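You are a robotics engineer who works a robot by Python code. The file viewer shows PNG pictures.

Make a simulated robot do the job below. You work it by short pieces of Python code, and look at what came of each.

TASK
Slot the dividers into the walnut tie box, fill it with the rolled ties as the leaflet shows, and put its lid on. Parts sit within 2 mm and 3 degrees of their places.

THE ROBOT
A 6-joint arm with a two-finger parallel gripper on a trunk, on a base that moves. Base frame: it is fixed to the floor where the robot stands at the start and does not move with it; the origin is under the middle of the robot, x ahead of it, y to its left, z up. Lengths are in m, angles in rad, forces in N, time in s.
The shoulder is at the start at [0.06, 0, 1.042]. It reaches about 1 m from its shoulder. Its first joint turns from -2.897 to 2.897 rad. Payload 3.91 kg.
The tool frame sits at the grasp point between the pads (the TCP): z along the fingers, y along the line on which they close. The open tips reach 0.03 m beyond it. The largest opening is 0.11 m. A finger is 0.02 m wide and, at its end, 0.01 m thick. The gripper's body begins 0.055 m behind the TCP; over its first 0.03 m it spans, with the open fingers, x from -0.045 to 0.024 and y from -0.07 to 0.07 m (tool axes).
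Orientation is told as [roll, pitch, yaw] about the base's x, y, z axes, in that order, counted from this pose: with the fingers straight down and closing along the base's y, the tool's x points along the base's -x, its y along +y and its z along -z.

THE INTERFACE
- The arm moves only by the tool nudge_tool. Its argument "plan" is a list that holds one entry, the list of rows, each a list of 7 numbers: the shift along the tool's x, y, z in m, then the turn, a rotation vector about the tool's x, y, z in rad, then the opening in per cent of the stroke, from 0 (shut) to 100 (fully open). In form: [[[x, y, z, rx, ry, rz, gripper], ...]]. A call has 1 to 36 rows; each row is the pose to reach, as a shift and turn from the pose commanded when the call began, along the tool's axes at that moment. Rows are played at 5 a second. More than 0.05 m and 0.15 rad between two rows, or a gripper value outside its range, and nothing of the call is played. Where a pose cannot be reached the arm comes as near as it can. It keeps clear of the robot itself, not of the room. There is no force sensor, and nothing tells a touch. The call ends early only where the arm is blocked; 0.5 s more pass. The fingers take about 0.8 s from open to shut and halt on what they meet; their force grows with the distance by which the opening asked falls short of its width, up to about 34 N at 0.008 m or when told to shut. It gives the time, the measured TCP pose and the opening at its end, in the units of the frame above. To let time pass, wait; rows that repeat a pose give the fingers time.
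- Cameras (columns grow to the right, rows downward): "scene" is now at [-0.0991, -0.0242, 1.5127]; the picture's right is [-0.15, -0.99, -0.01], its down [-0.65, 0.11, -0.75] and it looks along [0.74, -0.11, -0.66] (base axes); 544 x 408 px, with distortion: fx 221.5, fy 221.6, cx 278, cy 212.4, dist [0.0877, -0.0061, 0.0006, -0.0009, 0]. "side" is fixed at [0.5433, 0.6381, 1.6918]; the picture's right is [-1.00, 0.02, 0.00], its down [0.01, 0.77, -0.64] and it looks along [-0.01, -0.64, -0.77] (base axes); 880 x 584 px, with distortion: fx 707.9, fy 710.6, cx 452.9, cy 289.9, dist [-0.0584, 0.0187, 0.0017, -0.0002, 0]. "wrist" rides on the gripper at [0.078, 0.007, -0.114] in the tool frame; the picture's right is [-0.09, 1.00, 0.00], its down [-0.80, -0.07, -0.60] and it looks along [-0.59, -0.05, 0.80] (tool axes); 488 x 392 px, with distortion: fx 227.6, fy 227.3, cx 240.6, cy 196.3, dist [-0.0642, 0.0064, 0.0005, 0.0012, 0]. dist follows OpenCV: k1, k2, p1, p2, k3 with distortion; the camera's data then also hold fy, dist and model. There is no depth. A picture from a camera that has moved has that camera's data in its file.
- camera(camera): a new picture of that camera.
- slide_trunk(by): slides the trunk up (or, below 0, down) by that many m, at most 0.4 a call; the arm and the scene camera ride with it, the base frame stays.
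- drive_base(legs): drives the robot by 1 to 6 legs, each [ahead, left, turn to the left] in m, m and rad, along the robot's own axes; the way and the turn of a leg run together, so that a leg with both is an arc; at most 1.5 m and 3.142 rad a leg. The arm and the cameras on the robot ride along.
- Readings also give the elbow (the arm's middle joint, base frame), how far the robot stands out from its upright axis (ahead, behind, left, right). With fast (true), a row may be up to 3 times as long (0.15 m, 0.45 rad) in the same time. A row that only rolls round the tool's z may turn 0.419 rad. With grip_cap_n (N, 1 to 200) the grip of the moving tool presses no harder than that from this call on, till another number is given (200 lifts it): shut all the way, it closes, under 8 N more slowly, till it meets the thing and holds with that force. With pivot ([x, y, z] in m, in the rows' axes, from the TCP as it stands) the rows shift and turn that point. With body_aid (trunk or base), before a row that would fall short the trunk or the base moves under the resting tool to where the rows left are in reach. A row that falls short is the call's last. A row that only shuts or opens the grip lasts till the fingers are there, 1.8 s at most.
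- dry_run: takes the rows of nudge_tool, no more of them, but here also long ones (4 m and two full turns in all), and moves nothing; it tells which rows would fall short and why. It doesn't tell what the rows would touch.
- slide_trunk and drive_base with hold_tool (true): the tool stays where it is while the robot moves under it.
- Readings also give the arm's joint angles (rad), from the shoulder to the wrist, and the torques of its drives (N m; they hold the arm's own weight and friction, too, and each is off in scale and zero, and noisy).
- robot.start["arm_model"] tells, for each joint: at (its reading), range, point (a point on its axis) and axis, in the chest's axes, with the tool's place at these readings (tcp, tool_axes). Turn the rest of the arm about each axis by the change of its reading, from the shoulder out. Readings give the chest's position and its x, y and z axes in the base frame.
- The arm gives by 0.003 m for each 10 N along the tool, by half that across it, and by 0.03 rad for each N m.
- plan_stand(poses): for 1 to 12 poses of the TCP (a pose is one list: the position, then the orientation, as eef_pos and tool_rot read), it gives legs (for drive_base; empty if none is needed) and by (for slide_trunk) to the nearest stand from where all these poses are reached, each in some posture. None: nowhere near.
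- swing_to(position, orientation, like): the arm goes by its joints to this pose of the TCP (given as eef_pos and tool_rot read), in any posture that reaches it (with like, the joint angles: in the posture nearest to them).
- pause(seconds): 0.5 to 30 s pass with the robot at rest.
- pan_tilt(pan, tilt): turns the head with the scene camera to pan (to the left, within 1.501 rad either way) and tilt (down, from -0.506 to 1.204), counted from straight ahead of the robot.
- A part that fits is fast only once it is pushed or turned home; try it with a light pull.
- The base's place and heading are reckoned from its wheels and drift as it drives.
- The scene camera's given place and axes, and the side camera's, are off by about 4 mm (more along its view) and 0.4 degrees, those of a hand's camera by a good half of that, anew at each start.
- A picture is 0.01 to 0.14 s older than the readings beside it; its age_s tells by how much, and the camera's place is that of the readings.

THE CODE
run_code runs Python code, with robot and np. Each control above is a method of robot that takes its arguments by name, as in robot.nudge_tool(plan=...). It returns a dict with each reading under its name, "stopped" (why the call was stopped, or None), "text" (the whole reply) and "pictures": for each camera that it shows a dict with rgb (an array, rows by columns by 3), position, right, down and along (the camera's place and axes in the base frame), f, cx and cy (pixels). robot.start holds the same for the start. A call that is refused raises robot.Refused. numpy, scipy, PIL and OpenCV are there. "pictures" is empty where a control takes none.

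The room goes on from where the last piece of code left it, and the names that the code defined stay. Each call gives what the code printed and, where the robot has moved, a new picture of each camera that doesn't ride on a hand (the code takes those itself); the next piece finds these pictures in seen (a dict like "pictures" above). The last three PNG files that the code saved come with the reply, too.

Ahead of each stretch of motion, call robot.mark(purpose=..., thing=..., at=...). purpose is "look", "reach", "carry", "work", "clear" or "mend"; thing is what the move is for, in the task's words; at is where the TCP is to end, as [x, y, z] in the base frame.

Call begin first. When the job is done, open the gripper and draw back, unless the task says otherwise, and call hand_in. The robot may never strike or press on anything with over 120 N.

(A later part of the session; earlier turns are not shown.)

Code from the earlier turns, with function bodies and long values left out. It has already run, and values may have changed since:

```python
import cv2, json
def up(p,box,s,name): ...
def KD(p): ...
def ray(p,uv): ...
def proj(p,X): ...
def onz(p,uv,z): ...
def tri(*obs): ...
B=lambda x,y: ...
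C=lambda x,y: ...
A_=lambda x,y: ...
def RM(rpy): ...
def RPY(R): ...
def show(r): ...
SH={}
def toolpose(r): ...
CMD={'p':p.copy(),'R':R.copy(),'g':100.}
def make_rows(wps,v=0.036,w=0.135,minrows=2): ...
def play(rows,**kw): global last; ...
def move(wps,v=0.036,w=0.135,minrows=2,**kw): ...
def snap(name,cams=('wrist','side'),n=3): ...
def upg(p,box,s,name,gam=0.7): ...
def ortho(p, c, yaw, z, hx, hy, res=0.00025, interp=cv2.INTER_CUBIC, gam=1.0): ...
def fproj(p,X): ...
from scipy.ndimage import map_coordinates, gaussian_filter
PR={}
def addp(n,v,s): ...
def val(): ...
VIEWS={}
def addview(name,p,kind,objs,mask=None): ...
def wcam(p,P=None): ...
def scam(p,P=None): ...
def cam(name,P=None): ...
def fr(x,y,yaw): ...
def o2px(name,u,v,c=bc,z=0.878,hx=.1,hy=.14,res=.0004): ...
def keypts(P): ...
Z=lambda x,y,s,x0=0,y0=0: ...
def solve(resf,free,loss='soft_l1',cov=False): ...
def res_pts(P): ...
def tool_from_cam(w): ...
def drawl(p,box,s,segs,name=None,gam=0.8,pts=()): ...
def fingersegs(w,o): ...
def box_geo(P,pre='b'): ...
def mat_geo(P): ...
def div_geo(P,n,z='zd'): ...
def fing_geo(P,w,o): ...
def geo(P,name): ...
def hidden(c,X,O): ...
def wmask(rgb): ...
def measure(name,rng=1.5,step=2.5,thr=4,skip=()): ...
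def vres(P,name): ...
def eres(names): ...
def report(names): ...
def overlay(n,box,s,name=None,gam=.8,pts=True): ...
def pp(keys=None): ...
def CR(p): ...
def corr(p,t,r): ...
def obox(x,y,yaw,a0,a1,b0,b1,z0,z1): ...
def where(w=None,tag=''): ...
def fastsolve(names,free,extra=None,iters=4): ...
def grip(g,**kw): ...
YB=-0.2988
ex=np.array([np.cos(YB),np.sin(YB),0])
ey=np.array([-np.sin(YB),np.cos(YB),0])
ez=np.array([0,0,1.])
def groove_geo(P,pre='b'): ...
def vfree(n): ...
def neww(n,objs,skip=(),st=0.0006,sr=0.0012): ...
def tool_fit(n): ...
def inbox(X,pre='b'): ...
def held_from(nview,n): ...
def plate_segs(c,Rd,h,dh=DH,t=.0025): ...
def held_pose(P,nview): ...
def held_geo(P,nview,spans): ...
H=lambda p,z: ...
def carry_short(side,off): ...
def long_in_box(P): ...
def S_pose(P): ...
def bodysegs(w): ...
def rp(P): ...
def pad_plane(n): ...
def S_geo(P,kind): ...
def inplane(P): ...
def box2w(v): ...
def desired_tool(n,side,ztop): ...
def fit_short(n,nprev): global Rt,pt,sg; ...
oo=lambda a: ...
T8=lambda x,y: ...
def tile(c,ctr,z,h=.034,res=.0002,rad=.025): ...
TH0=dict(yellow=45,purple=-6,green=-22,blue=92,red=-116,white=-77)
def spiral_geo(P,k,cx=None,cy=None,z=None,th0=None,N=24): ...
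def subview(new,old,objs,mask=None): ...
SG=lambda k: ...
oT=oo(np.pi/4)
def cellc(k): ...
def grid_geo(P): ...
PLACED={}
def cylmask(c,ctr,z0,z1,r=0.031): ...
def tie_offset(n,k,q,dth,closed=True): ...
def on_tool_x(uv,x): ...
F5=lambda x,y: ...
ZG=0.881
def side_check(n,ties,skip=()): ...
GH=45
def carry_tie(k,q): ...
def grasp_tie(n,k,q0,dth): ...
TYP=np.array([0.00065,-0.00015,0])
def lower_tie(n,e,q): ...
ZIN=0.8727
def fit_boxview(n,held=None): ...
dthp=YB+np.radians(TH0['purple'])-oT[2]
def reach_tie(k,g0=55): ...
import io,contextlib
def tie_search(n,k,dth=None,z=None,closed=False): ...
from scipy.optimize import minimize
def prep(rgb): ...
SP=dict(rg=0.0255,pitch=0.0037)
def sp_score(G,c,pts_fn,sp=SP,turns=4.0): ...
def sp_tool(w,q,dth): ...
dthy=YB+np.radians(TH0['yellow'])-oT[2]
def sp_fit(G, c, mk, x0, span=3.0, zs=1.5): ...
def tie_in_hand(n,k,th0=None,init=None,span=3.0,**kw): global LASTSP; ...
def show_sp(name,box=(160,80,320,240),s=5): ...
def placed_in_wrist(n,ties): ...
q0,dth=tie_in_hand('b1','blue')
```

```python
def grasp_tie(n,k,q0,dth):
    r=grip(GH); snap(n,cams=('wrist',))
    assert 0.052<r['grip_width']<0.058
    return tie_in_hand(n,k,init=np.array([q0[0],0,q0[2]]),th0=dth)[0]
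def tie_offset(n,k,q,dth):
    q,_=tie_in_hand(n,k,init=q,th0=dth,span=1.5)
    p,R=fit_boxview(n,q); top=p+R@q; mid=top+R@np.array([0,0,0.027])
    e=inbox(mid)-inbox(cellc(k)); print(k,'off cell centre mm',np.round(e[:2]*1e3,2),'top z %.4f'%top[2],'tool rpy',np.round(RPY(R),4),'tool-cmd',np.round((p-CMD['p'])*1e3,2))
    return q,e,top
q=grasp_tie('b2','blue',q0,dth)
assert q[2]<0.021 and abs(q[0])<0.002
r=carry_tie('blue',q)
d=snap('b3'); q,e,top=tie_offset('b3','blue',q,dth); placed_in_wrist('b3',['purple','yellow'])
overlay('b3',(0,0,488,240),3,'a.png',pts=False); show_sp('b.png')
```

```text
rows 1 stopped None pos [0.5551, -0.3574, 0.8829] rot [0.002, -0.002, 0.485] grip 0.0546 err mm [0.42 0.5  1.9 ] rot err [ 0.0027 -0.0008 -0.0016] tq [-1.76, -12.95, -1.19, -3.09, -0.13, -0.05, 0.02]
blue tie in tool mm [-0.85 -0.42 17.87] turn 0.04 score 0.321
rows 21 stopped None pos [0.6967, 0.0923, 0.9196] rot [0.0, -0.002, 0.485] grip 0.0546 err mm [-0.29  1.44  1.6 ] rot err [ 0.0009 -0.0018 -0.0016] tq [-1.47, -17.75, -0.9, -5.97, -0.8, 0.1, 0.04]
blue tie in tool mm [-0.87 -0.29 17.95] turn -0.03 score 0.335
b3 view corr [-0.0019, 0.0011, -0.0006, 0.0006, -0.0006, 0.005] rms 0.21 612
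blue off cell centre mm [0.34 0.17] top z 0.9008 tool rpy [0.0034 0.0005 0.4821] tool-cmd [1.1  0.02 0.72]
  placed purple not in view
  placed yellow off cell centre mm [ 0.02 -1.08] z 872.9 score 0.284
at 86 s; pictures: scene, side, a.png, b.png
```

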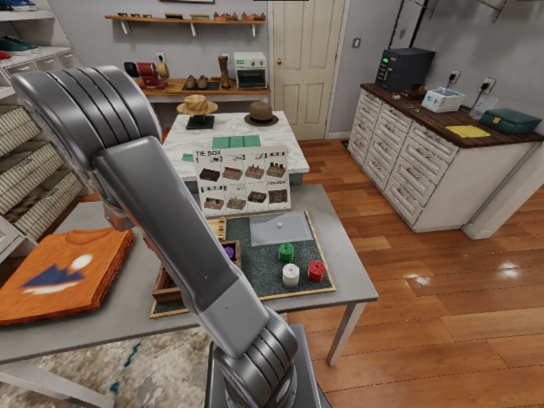

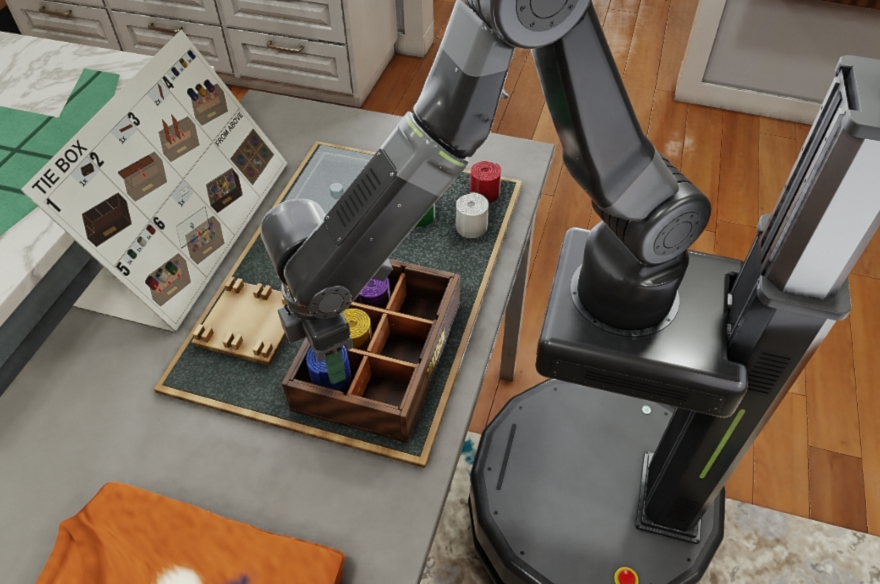

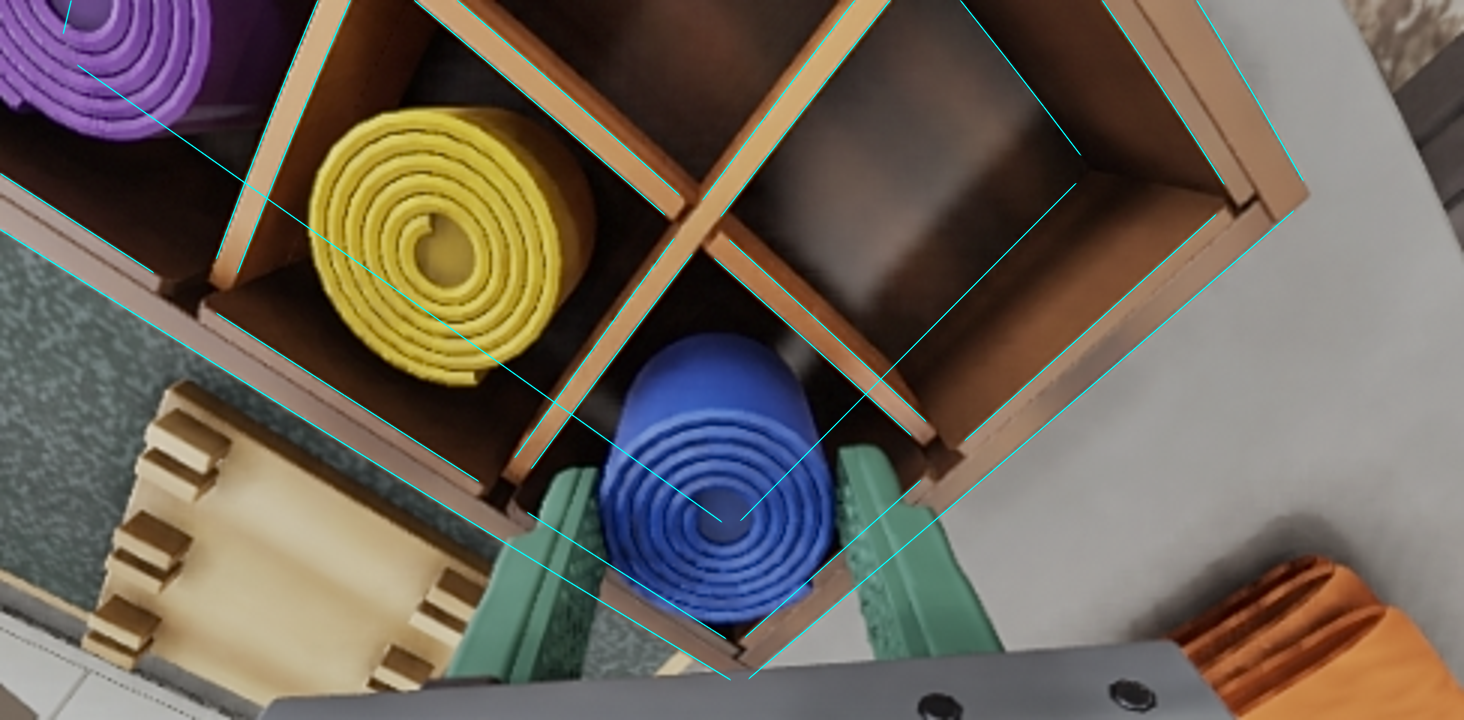

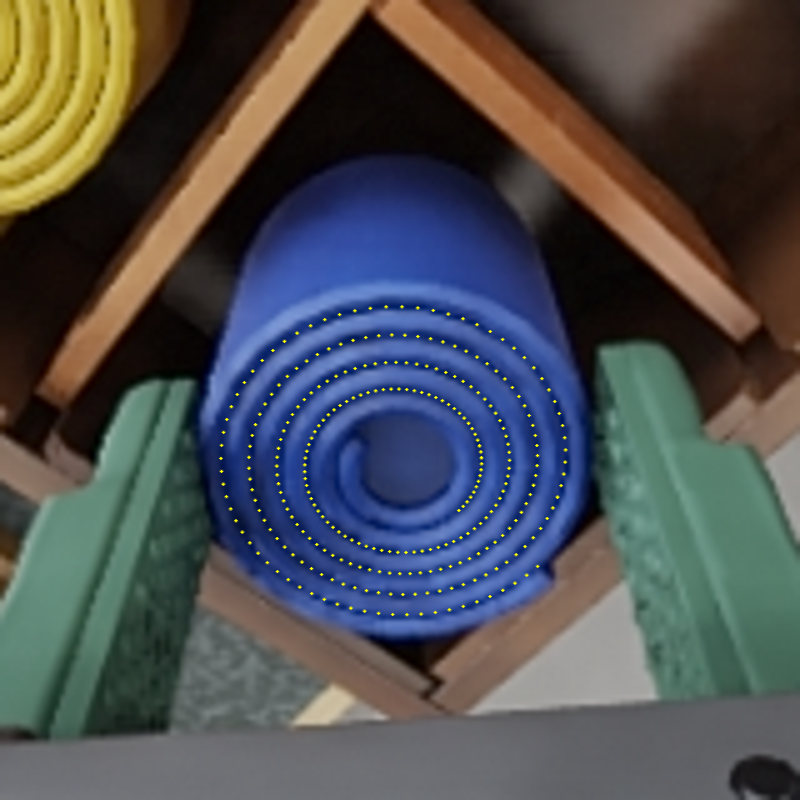

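```python
AIM=np.array([0.0003,0.0003,0])
r=lower_tie('b3',e-AIM,q)
d=snap('b4'); q,e,top=tie_offset('b4','blue',q,dth); placed_in_wrist('b4',['yellow']); report(['b4'])
overlay('b4',(0,0,488,240),3,'a.png',pts=False)
```

```text
rows 5 stopped None pos [0.6976, 0.0912, 0.8903] rot [0.0, -0.002, 0.485] grip 0.0546 err mm [ 0.15  0.03 -0.55] rot err [ 0.0009 -0.0018 -0.0016] tq [-1.49, -18.13, -1.05, -4.87, -0.73, -0.04, 0.06]
blue tie in tool mm [-0.91 -0.27 18.11] turn 0.01 score 0.345
b4 view corr [-0.0013, 0.0008, -0.0011, 0.0017, 0.0009, 0.0034] rms 0.21 634
blue off cell centre mm [0.49 0.14] top z 0.8737 tool rpy [0.004  0.0033 0.4821] tool-cmd [ 0.88 -0.36  0.97]
  placed yellow off cell centre mm [ 0.2  -1.08] z 872.8 score 0.293
b4 rms 0.21 DL-11:0.20(42) DL-12:0.07(40) DL11:0.22(47) DL12:0.06(37) DS-1-11:0.26(40) DS-111:0.14(43) DS1-10:-0.04(37) DS1-11:-0.29(37) DS110:0.07(41) DS111:-0.11(40) iB0:-0.33(7) iB1:-0.32(48) iB2:-0.49(7) iF2:-0.04(32) iL0:-0.15(52) iL1:-0.39(6) oB:-0.17(28) oF:0.03(11) oL:0.01(39)
at 87 s; pictures: scene, side, a.png
```

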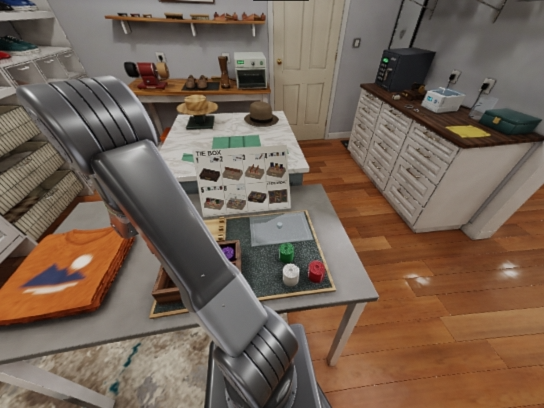

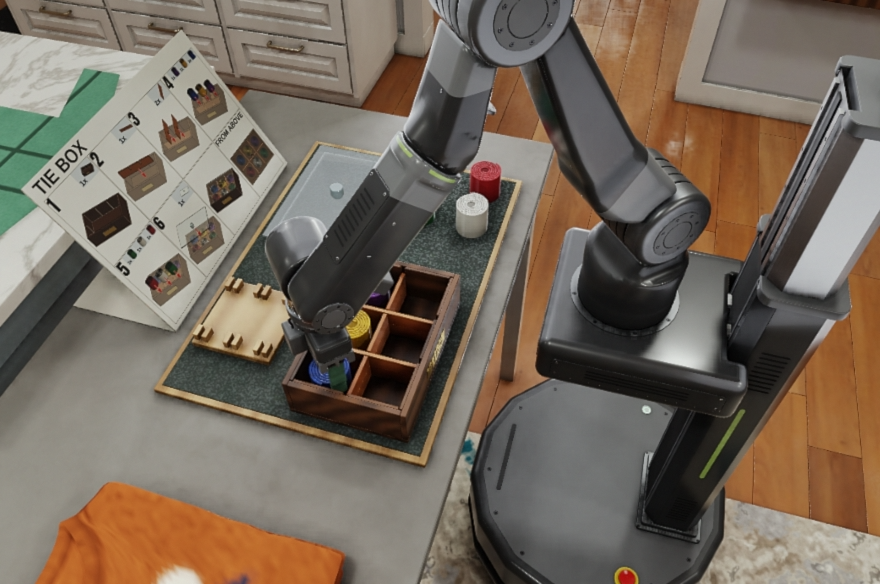

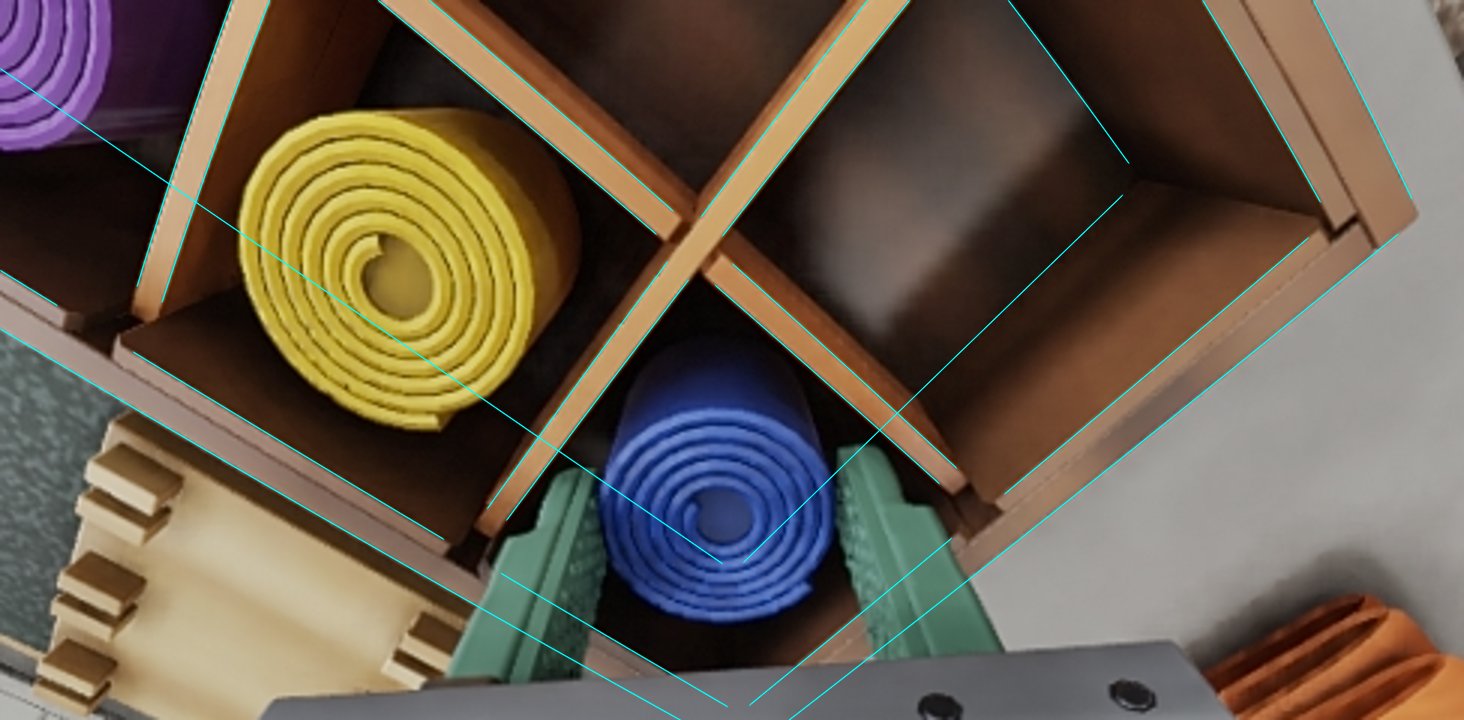

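```python
def release_tie(k,n,q,dth):
    robot.mark(purpose='clear',thing=k+' tie',at=H(CMD['p'],0.92).round(4).tolist())
    r=grip(55); assert 0.059<r['grip_width']<0.0625
    snap(n,cams=('wrist',)); q,e,top=tie_offset(n,k,q,dth); PLACED[k]=top.copy()
    assert np.linalg.norm(e[:2])<0.0014
release_tie('blue','b5',q,dth)
r=reach_tie('green')
d=snap('g1'); where(d['wrist'])
q0,dth=tie_in_hand('g1','green'); side_check('g1',['purple','yellow','blue'])
show_sp('a.png',(60,20,420,240),3.5); up(d['side'],(270,130,540,450),3.5,'b.png')
```

```text
rows 1 stopped None pos [0.6975, 0.091, 0.8901] rot [0.002, 0.001, 0.486] grip 0.0604 err mm [ 0.05 -0.17 -0.75] rot err [ 0.0013  0.0018 -0.0006] tq [-0.69, -19.04, -1.19, -5.4, -0.57, 0.08, -0.04]
blue tie in tool mm [-0.92  0.44 18.14] turn -0.00 score 0.335
b5 view corr [-0.0012, 0.0007, -0.0005, 0.001, 0.0017, 0.0017] rms 0.23 544
blue off cell centre mm [0.08 0.86] top z 0.8730 tool rpy [0.0035 0.0044 0.4843] tool-cmd [ 1.05 -0.15  0.27]
rows 18 stopped None pos [0.5814, -0.2717, 0.8833] rot [0.002, -0.001, 0.486] grip 0.0742 err mm [-0.53 -0.8   2.3 ] rot err [ 0.0022  0.0001 -0.0006] tq [-1.02, -9.74, -1.0, -3.38, -0.49, -0.35, 0.01]
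 tool by cam [ 0.5814 -0.2719  0.8832] [0.0018 0.0027 0.4865] minus cmd mm [-0.53 -1.04  2.18] rot [ 0.0003  0.0032 -0.0001]
green tie in tool mm [-1.81 -0.01 17.87] turn -0.02 score 0.388
g1 box shift mm [0.05 0.23] turn 0.0037
sc rms 0.29 DL-10:0.40(14) DL-11:0.37(15) DL-12:0.40(15) DL10:0.18(14) DL11:0.13(15) DL12:0.09(15) DS-1-10:0.09(18) DS-1-11:0.02(17) DS-110:0.31(18) DS-111:0.33(17) DS1-10:-0.37(18) DS1-11:-0.46(18) DS110:-0.11(18) DS111:-0.13(18)
  purple off cell centre mm [ 0.34 -1.47] rms 0.17 47
  yellow off cell centre mm [-0.1  -0.91] rms 0.14 48
  blue off cell centre mm [ 0.03 -0.19] rms 0.11 48
at 92 s; pictures: scene, side, a.png, b.png
```

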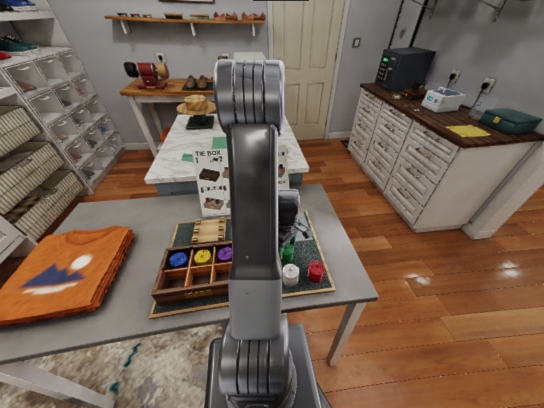

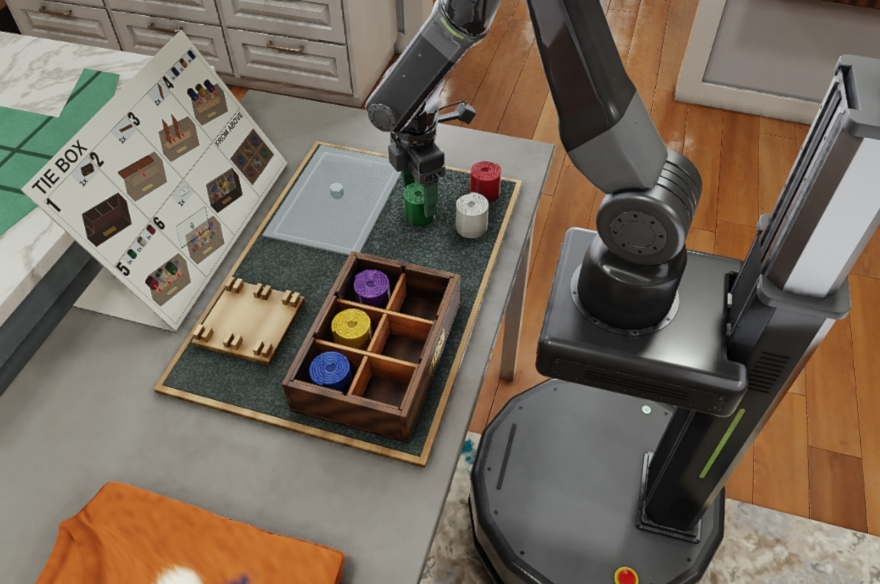

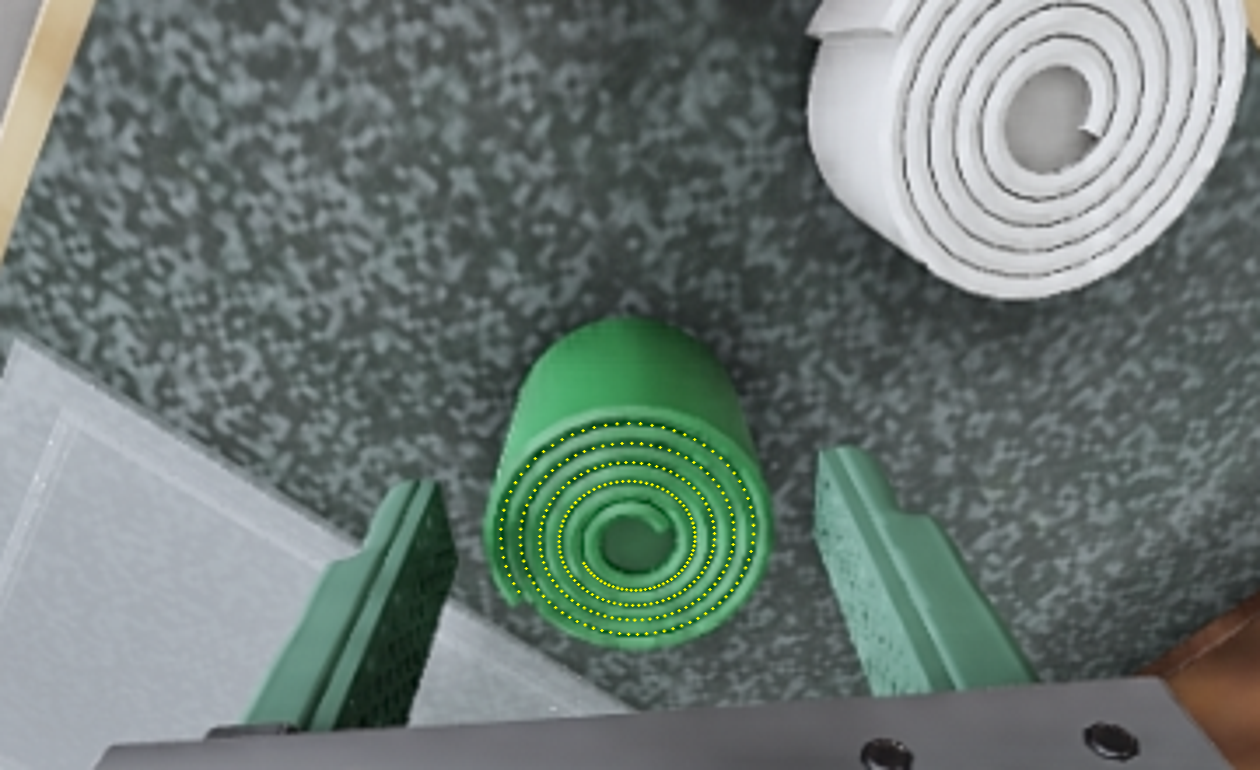

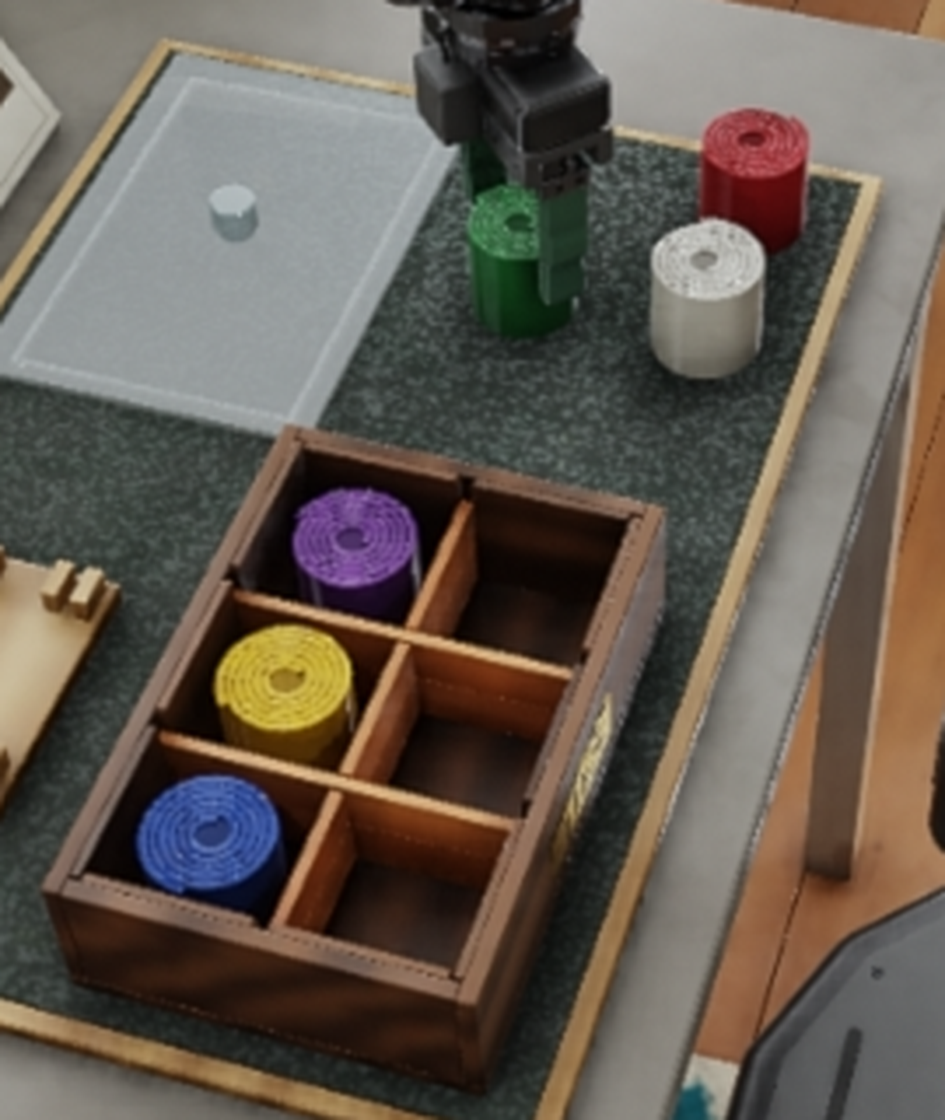

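```python
def update_box():
    for k,kk,b in (('bx','cx_',0),('by','cy_',0),('byaw','cyaw_',0.001)): PR[k][0]=PR[k][1]=PR[kk][0]-b
update_box()
def grasp_tie(n,k,q0,dth):
    if abs(q0[0])>0.0008:
        s=q0[0]*1.1; r=play([[s,0,0,0,0,0,68],[s,0,0,0,0,0,GH],[s,0,0,0,0,0,GH]]); q0=q0-[q0[0],0,0]
    else: r=grip(GH)
    snap(n,cams=('wrist',))
    assert 0.052<r['grip_width']<0.058
    return tie_in_hand(n,k,init=np.array([q0[0],0,q0[2]]),th0=dth)[0]
q=grasp_tie('g2','green',q0,dth)
assert q[2]<0.021 and abs(q[0])<0.002
r=carry_tie('green',q)
d=snap('g3'); q,e,top=tie_offset('g3','green',q,dth); placed_in_wrist('g3',['purple','yellow']); report(['g3'])
overlay('g3',(0,0,488,240),3,'a.png',pts=False)
```

```text
rows 3 stopped None pos [0.5838, -0.2697, 0.8843] rot [-0.001, 0.001, 0.484] grip 0.0544 err mm [0.11 0.27 3.3 ] rot err [-0.0014  0.0004 -0.0026] tq [-2.31, -12.91, -1.11, -2.53, -0.04, -0.05, 0.02]
green tie in tool mm [ 0.24 -0.42 18.53] turn 0.09 score 0.381
rows 15 stopped None pos [0.576, -0.0335, 0.9172] rot [0.002, 0.0, 0.485] grip 0.0544 err mm [ 0.32  2.31 -0.8 ] rot err [ 0.0018  0.0009 -0.0016] tq [-0.99, -12.31, -0.93, -3.97, -0.61, 0.05, -0.01]
green tie in tool mm [ 0.12 -0.25 18.78] turn 0.05 score 0.385
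g3 view corr [0.0002, 0.0006, 0.0, -0.0003, -0.0005, 0.0007] rms 0.29 201
green off cell centre mm [-0.41  0.41] top z 0.8992 tool rpy [ 0.0003 -0.0006  0.484 ] tool-cmd [ 0.29  0.49 -0.  ]
  placed purple not in view
  placed yellow not in view
g3 rms 0.29 DL-10:0.25(1) DL-11:0.23(4) DL10:0.11(1) DL11:-0.05(2) DS-1-10:0.42(1) DS-1-11:0.30(5) DS-110:0.23(2) DS-111:0.52(3) DS1-10:-0.19(6) DS110:0.01(5) iF0:0.06(37) iF1:0.08(25) iR0:-0.12(36) iR1:-0.08(23) oF:-0.44(50)
at 98 s; pictures: scene, side, a.png
```

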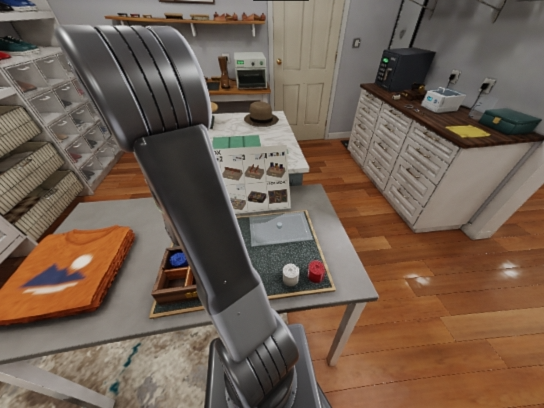

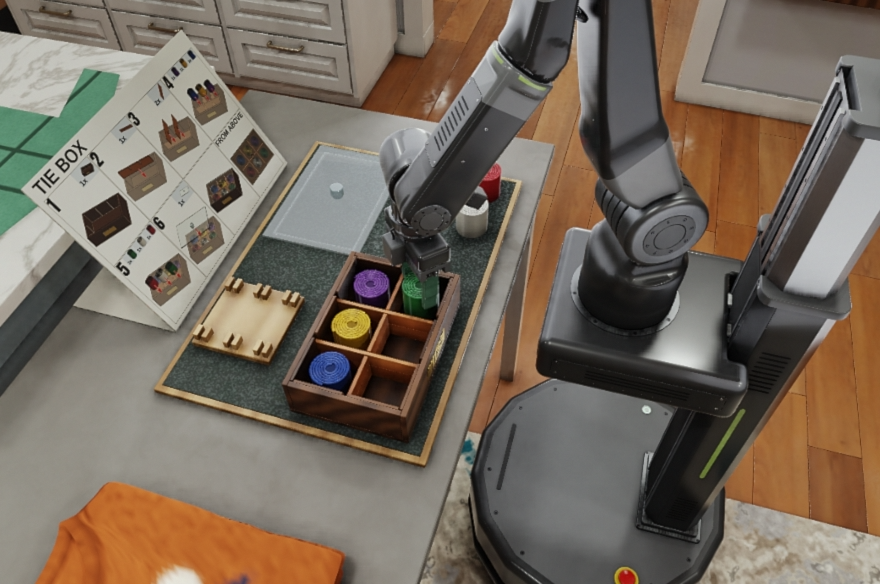

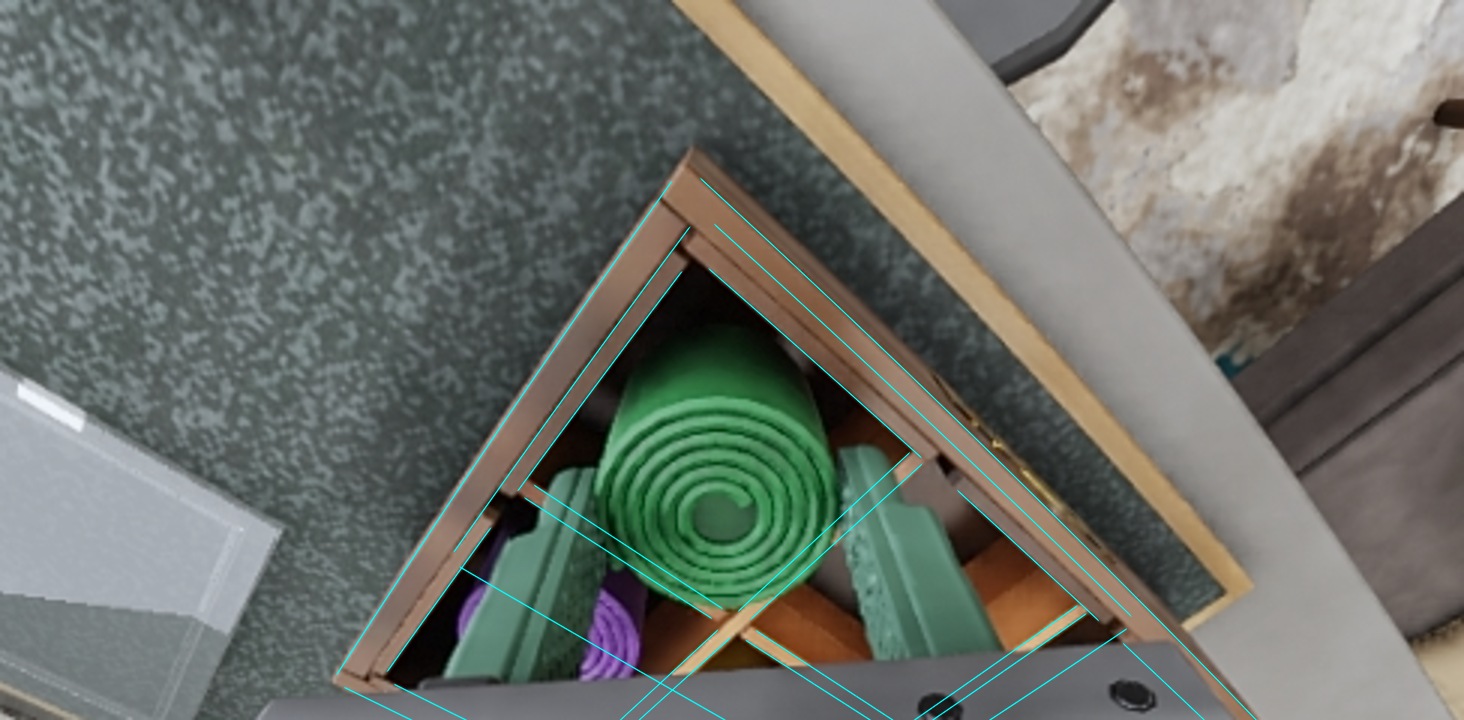

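```python
AIM=np.array([0.00025,0.0,0])
r=lower_tie('g3',e-AIM,q)
d=snap('g4'); q,e,top=tie_offset('g4','green',q,dth)
overlay('g4',(0,0,488,240),3,'b.png',pts=False)
assert np.linalg.norm(e[:2])<0.0009 and top[2]<0.8742
release_tie('green','g5',q,dth)
r=reach_tie('white')
d=snap('h1'); where(d['wrist'])
q0,dth=tie_in_hand('h1','white'); side_check('h1',['purple','yellow','blue','green'],skip=('oF','iF0'))
show_sp('a.png',(60,20,420,240),3.5)
```

```text
rows 5 stopped None pos [0.5757, -0.0347, 0.8915] rot [0.0, 0.0, 0.485] grip 0.0544 err mm [-0.13  1.06 -0.18] rot err [-0.     -0.     -0.0016] tq [-1.29, -12.7, -1.05, -2.89, -0.42, -0.11, -0.05]
green tie in tool mm [-0.11 -0.25 19.1 ] turn 0.05 score 0.372
g4 view corr [0.0003, -0.0007, 0.0003, 0.0001, -0.0019, -0.0011] rms 0.29 193
green off cell centre mm [-0.73  1.27] top z 0.8729 tool rpy [-0.0048  0.0014  0.4837] tool-cmd [-0.14  1.49  0.3 ]
Traceback (most recent call last):
  File "code59", line 6, in <module>
    assert np.linalg.norm(e[:2])<0.0009 and top[2]<0.8742
           ^^^^^^^^^^^^^^^^^^^^^^^^^^^^^^^^^^^^^^^^^^^^^^
AssertionError
at 99 s; pictures: scene, side, b.png
```

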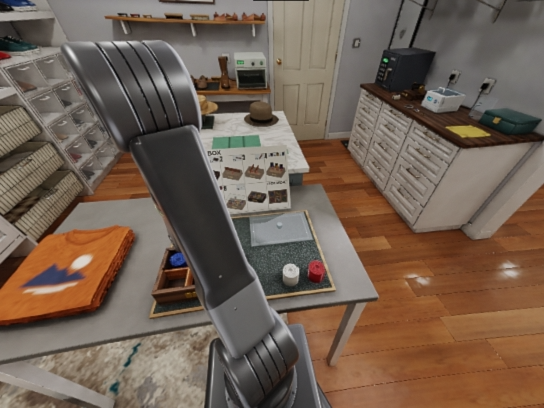

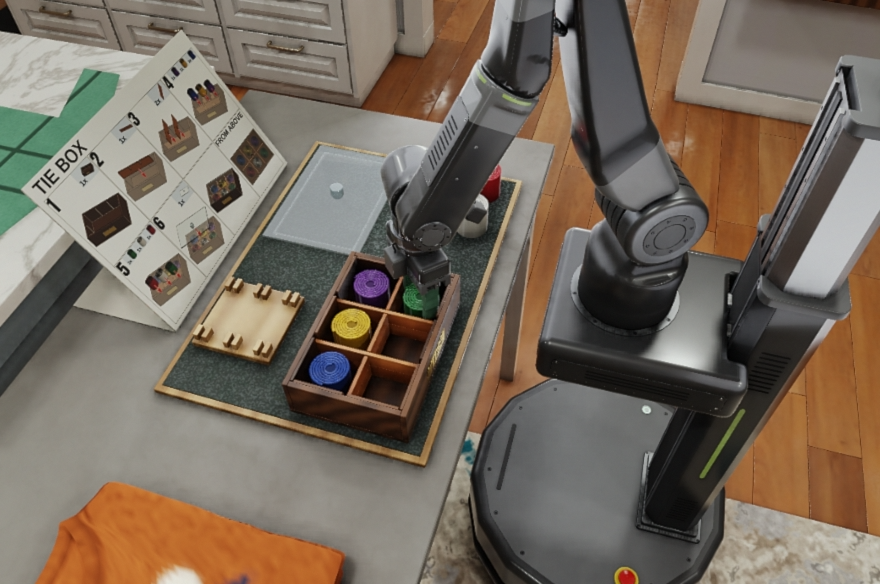

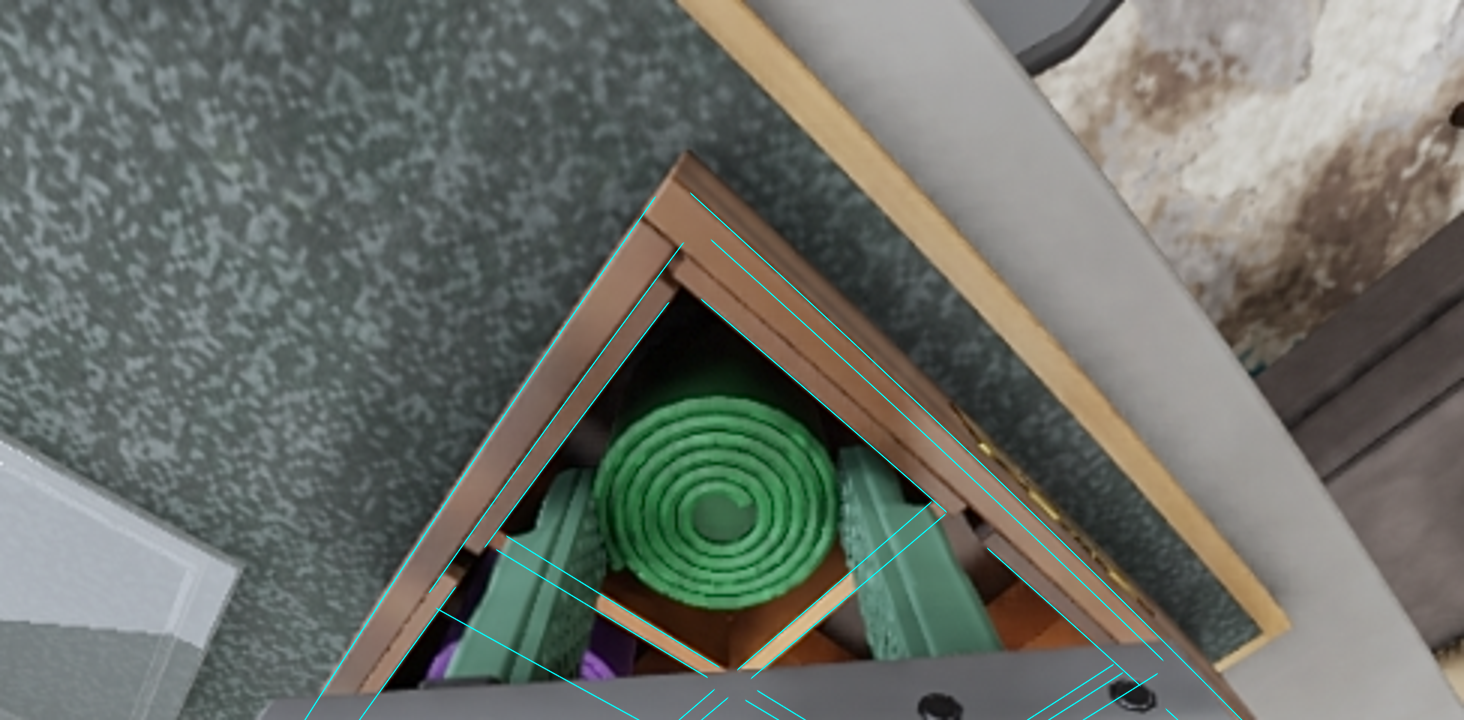

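```python
p1=CMD['p']-(e[0]-0.0002)*ex-e[1]*ey+0.0003*ez
r=move([(p1,oT,GH)],minrows=2)
d=snap('g4b'); q,e,top=tie_offset('g4b','green',q,dth)
```

```text
rows 2 stopped None pos [0.576, -0.0365, 0.8928] rot [0.002, 0.0, 0.485] grip 0.0544 err mm [-0.34  0.74  0.82] rot err [ 0.0018  0.0009 -0.0016] tq [-0.41, -12.96, -0.99, -2.91, -0.46, -0.13, -0.03]
green tie in tool mm [-0.17 -0.24 19.21] turn 0.02 score 0.372
g4b view corr [0.0005, 0.0009, 0.0006, -0.0009, -0.0023, -0.0007] rms 0.22 165
green off cell centre mm [0.46 0.65] top z 0.8727 tool rpy [-0.001   0.001   0.4852] tool-cmd [ 0.32  1.83 -0.03]
at 100 s; pictures: scene, side
```

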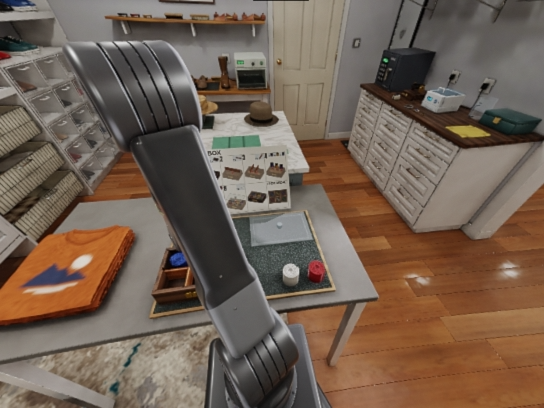

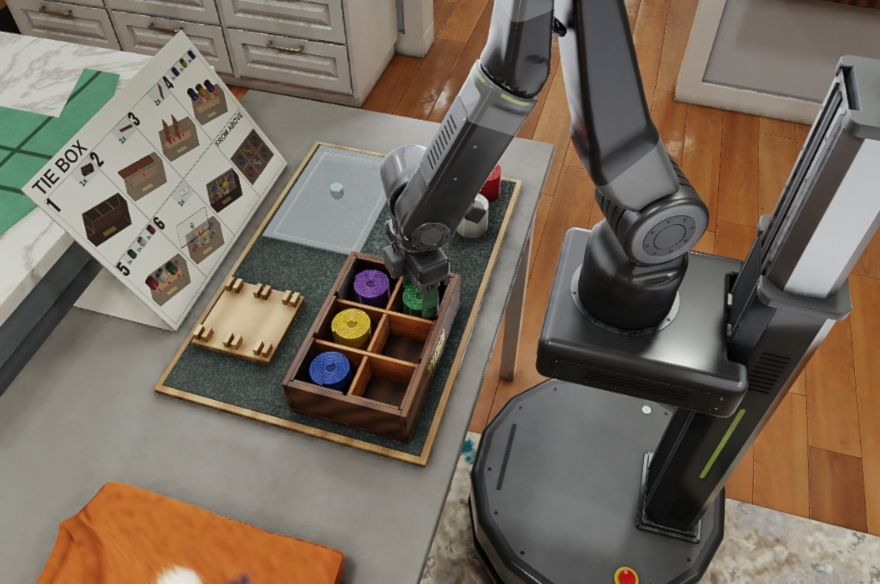

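```python
def reach_tie(k,g0=55,off=np.zeros(3)):
    P=val(); p0=CMD['p']+off; g=np.array([P[k+'x'],P[k+'y'],ZG-0.0005])-TYP-0.0014*RM(oT)[:,0]; u=g-p0; u[2]=0; L=np.linalg.norm(u); e=u/L
    robot.mark(purpose='reach',thing=k+' tie',at=g.round(4).tolist())
    wps=[(H(p0,0.917),oT,g0,0.012),(H(p0+0.015*e,0.942),oT,g0),(H(p0+0.5*u,0.955),oT,68),(H(g-0.012*e,0.935),oT,68),(H(g,0.907),oT,68,0.02),(g,oT,68,0.009)]
    rows=make_rows(wps,v=0.038)
    rows[:,6]=np.where(rows[:,6]>g0+3,68,g0)
    return play(rows)
def hold_off(n,k):
    """shift of the aim that keeps the open fingers on the cell's centre as they rise"""
    return H(cellc(k)-TYP*0.5-CMD['p'],0)*0.6
release_tie('green','g5',q,dth); print(hold_off('g5','green')*1e3)
r=reach_tie('white',off=hold_off('g5','green'))
d=snap('h1'); where(d['wrist'])
q0,dth=tie_in_hand('h1','white'); side_check('h1',['purple','yellow','blue','green'])
show_sp('a.png',(60,20,420,240),3.5)
```

```text
rows 1 stopped None pos [0.5771, -0.0362, 0.8918] rot [0.002, 0.0, 0.485] grip 0.0605 err mm [ 0.76  1.04 -0.18] rot err [ 0.0018  0.0009 -0.0016] tq [-1.07, -12.54, -0.77, -3.02, -0.58, -0.07, 0.03]
green tie in tool mm [-0.18  0.36 18.87] turn 0.02 score 0.371
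g5 view corr [-0.0007, 0.0001, 0.0002, -0.0004, -0.0017, -0.0008] rms 0.12 141
green off cell centre mm [0.47 0.37] top z 0.8725 tool rpy [0.0014 0.0007 0.4855] tool-cmd [ 0.55  0.92 -0.63]
[-0.2405  0.7349  0.    ]
rows 14 stopped None pos [0.4928, -0.2417, 0.88] rot [0.002, -0.001, 0.487] grip 0.0747 err mm [ 1.07  1.03 -0.5 ] rot err [0.0022 0.0001 0.0004] tq [-0.95, -12.93, -1.12, -2.87, -0.45, 0.06, 0.0]
 tool by cam [ 0.492  -0.2439  0.8788] [0.0022 0.0002 0.4876] minus cmd mm [ 0.27 -1.15 -1.73] rot [0.0019 0.0012 0.001 ]
white tie in tool mm [-0.37 -0.08 14.21] turn 0.06 score 0.270
h1 box shift mm [0.13 0.07] turn 0.0004
sc rms 0.21 DL-10:0.29(14) DL-11:0.20(15) DL-12:0.21(15) DL10:-0.04(14) DL11:-0.08(15) DL12:-0.11(15) DS-1-10:-0.01(18) DS-1-11:-0.18(17) DS-110:0.25(18) DS-111:0.15(17) DS1-10:-0.28(18) DS1-11:-0.35(18) DS110:-0.05(18) DS111:-0.04(18)
  purple off cell centre mm [ 0.18 -1.82] rms 0.15 47
  yellow off cell centre mm [-0.04 -1.19] rms 0.13 48
  blue off cell centre mm [ 0.39 -0.55] rms 0.15 48
  green off cell centre mm [ 0.2  -1.09] rms 0.14 48
at 104 s; pictures: scene, side, a.png
```

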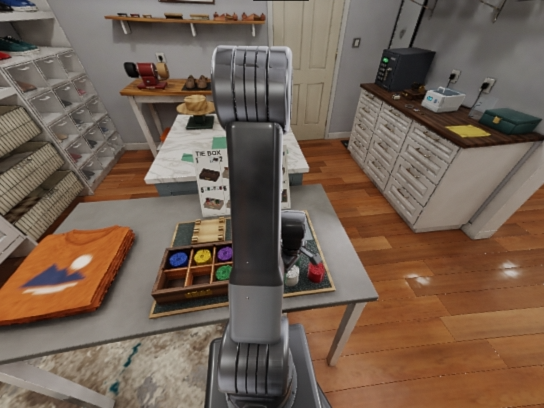

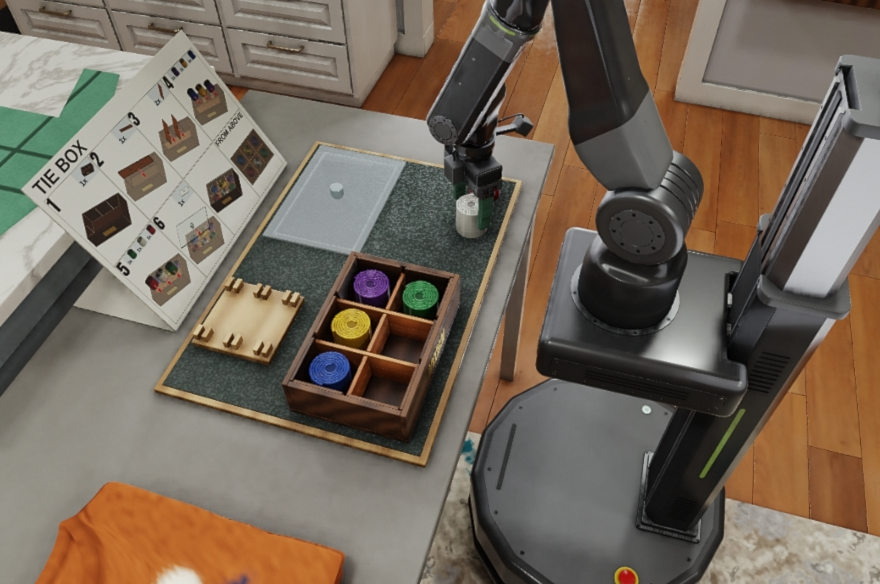

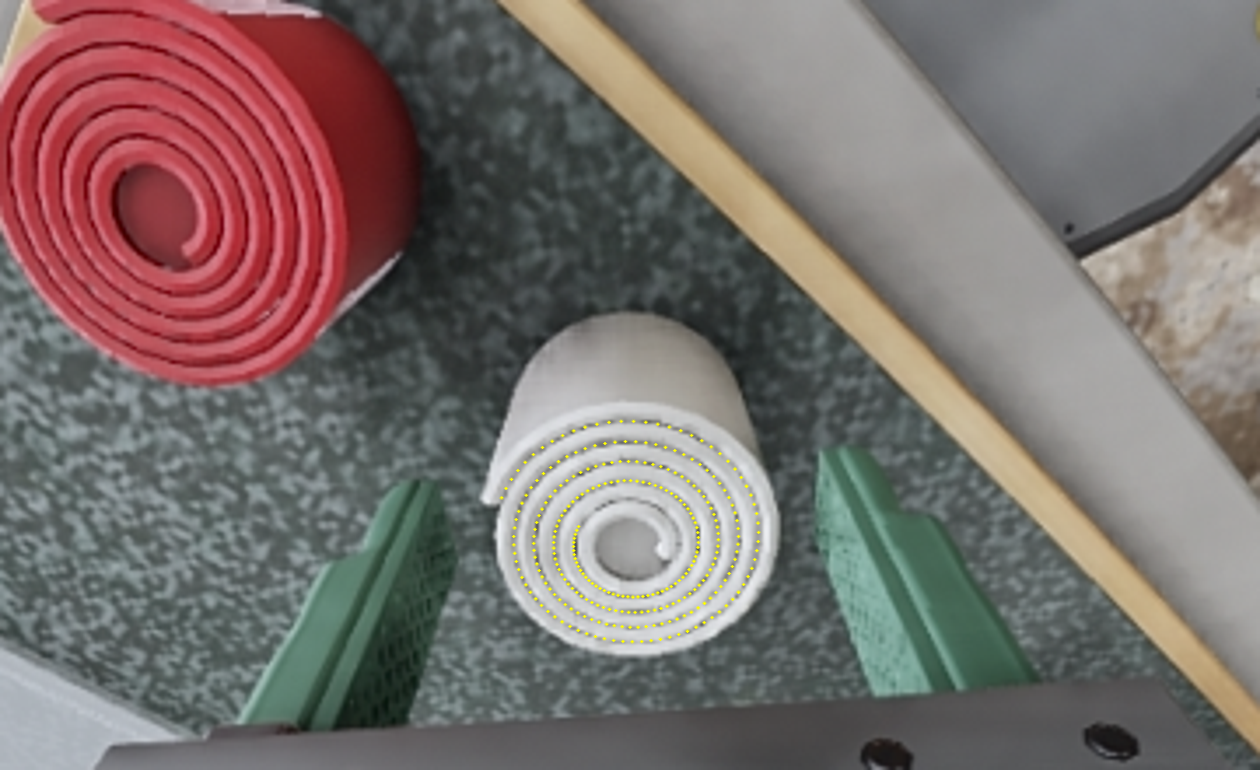

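```python
update_box()
def grasp_tie(n,k,q0,dth):
    s=q0[0]*1.1 if abs(q0[0])>0.0008 else 0; dz=-(0.0168-q0[2]) if q0[2]<0.0152 else 0
    if s or dz: r=play([[s,0,dz,0,0,0,68],[s,0,dz,0,0,0,GH],[s,0,dz,0,0,0,GH]]); q0=q0-[s/1.1,0,dz]
    else: r=grip(GH)
    snap(n,cams=('wrist',))
    assert 0.052<r['grip_width']<0.058
    return tie_in_hand(n,k,init=np.array([q0[0],0,q0[2]]),th0=dth)[0]
q=grasp_tie('h2','white',q0,dth)
assert q[2]<0.021 and abs(q[0])<0.002
r=carry_tie('white',q)
d=snap('h3'); q,e,top=tie_offset('h3','white',q,dth); placed_in_wrist('h3',['green','purple','yellow']); report(['h3'])
overlay('h3',(0,0,488,240),3,'a.png',pts=False)
```

```text
rows 3 stopped None pos [0.4914, -0.2424, 0.8814] rot [0.002, 0.0, 0.487] grip 0.0542 err mm [-0.33  0.33 -1.69] rot err [0.0018 0.0009 0.0004] tq [-1.48, -12.76, -0.98, -2.08, -0.23, 0.03, -0.06]
white tie in tool mm [-0.73 -0.33 16.82] turn 0.17 score 0.284
rows 16 stopped None pos [0.5988, 0.0395, 0.9174] rot [0.004, 0.0, 0.487] grip 0.0542 err mm [ 0.4   0.33 -0.6 ] rot err [0.0035 0.0019 0.0004] tq [-0.91, -13.53, -1.04, -4.35, -0.51, -0.02, -0.02]
white tie in tool mm [-0.84 -0.19 17.  ] turn 0.10 score 0.300
h3 view corr [-0.0017, 0.0001, 0.0004, -0.001, 0.0015, 0.0021] rms 0.22 555
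white off cell centre mm [-0.12  0.1 ] top z 0.9017 tool rpy [ 0.0045 -0.0009  0.4867] tool-cmd [ 0.54 -0.04  0.73]
  placed green off cell centre mm [ 0.37 -0.63] z 872.6 score 0.340
  placed purple off cell centre mm [ 0.89 -1.34] z 872.5 score 0.248
  placed yellow not in view
h3 rms 0.22 DL-10:0.16(39) DL-12:0.09(4) DL10:-0.01(38) DL11:-0.09(1) DL12:-0.22(2) DS-1-10:0.26(34) DS-1-11:-0.10(24) DS-110:0.35(35) DS-111:0.22(23) DS1-10:-0.21(2) DS1-11:-0.24(5) DS110:-0.35(3) DS111:0.02(3) iB0:-0.01(33) iF0:0.01(45) iF1:0.13(36) iF2:0.10(25) iR0:-0.06(40) iR1:0.02(27) oB:-0.05(20) oF:-0.27(57) oR:-0.09(59)
at 109 s; pictures: scene, side, a.png
```

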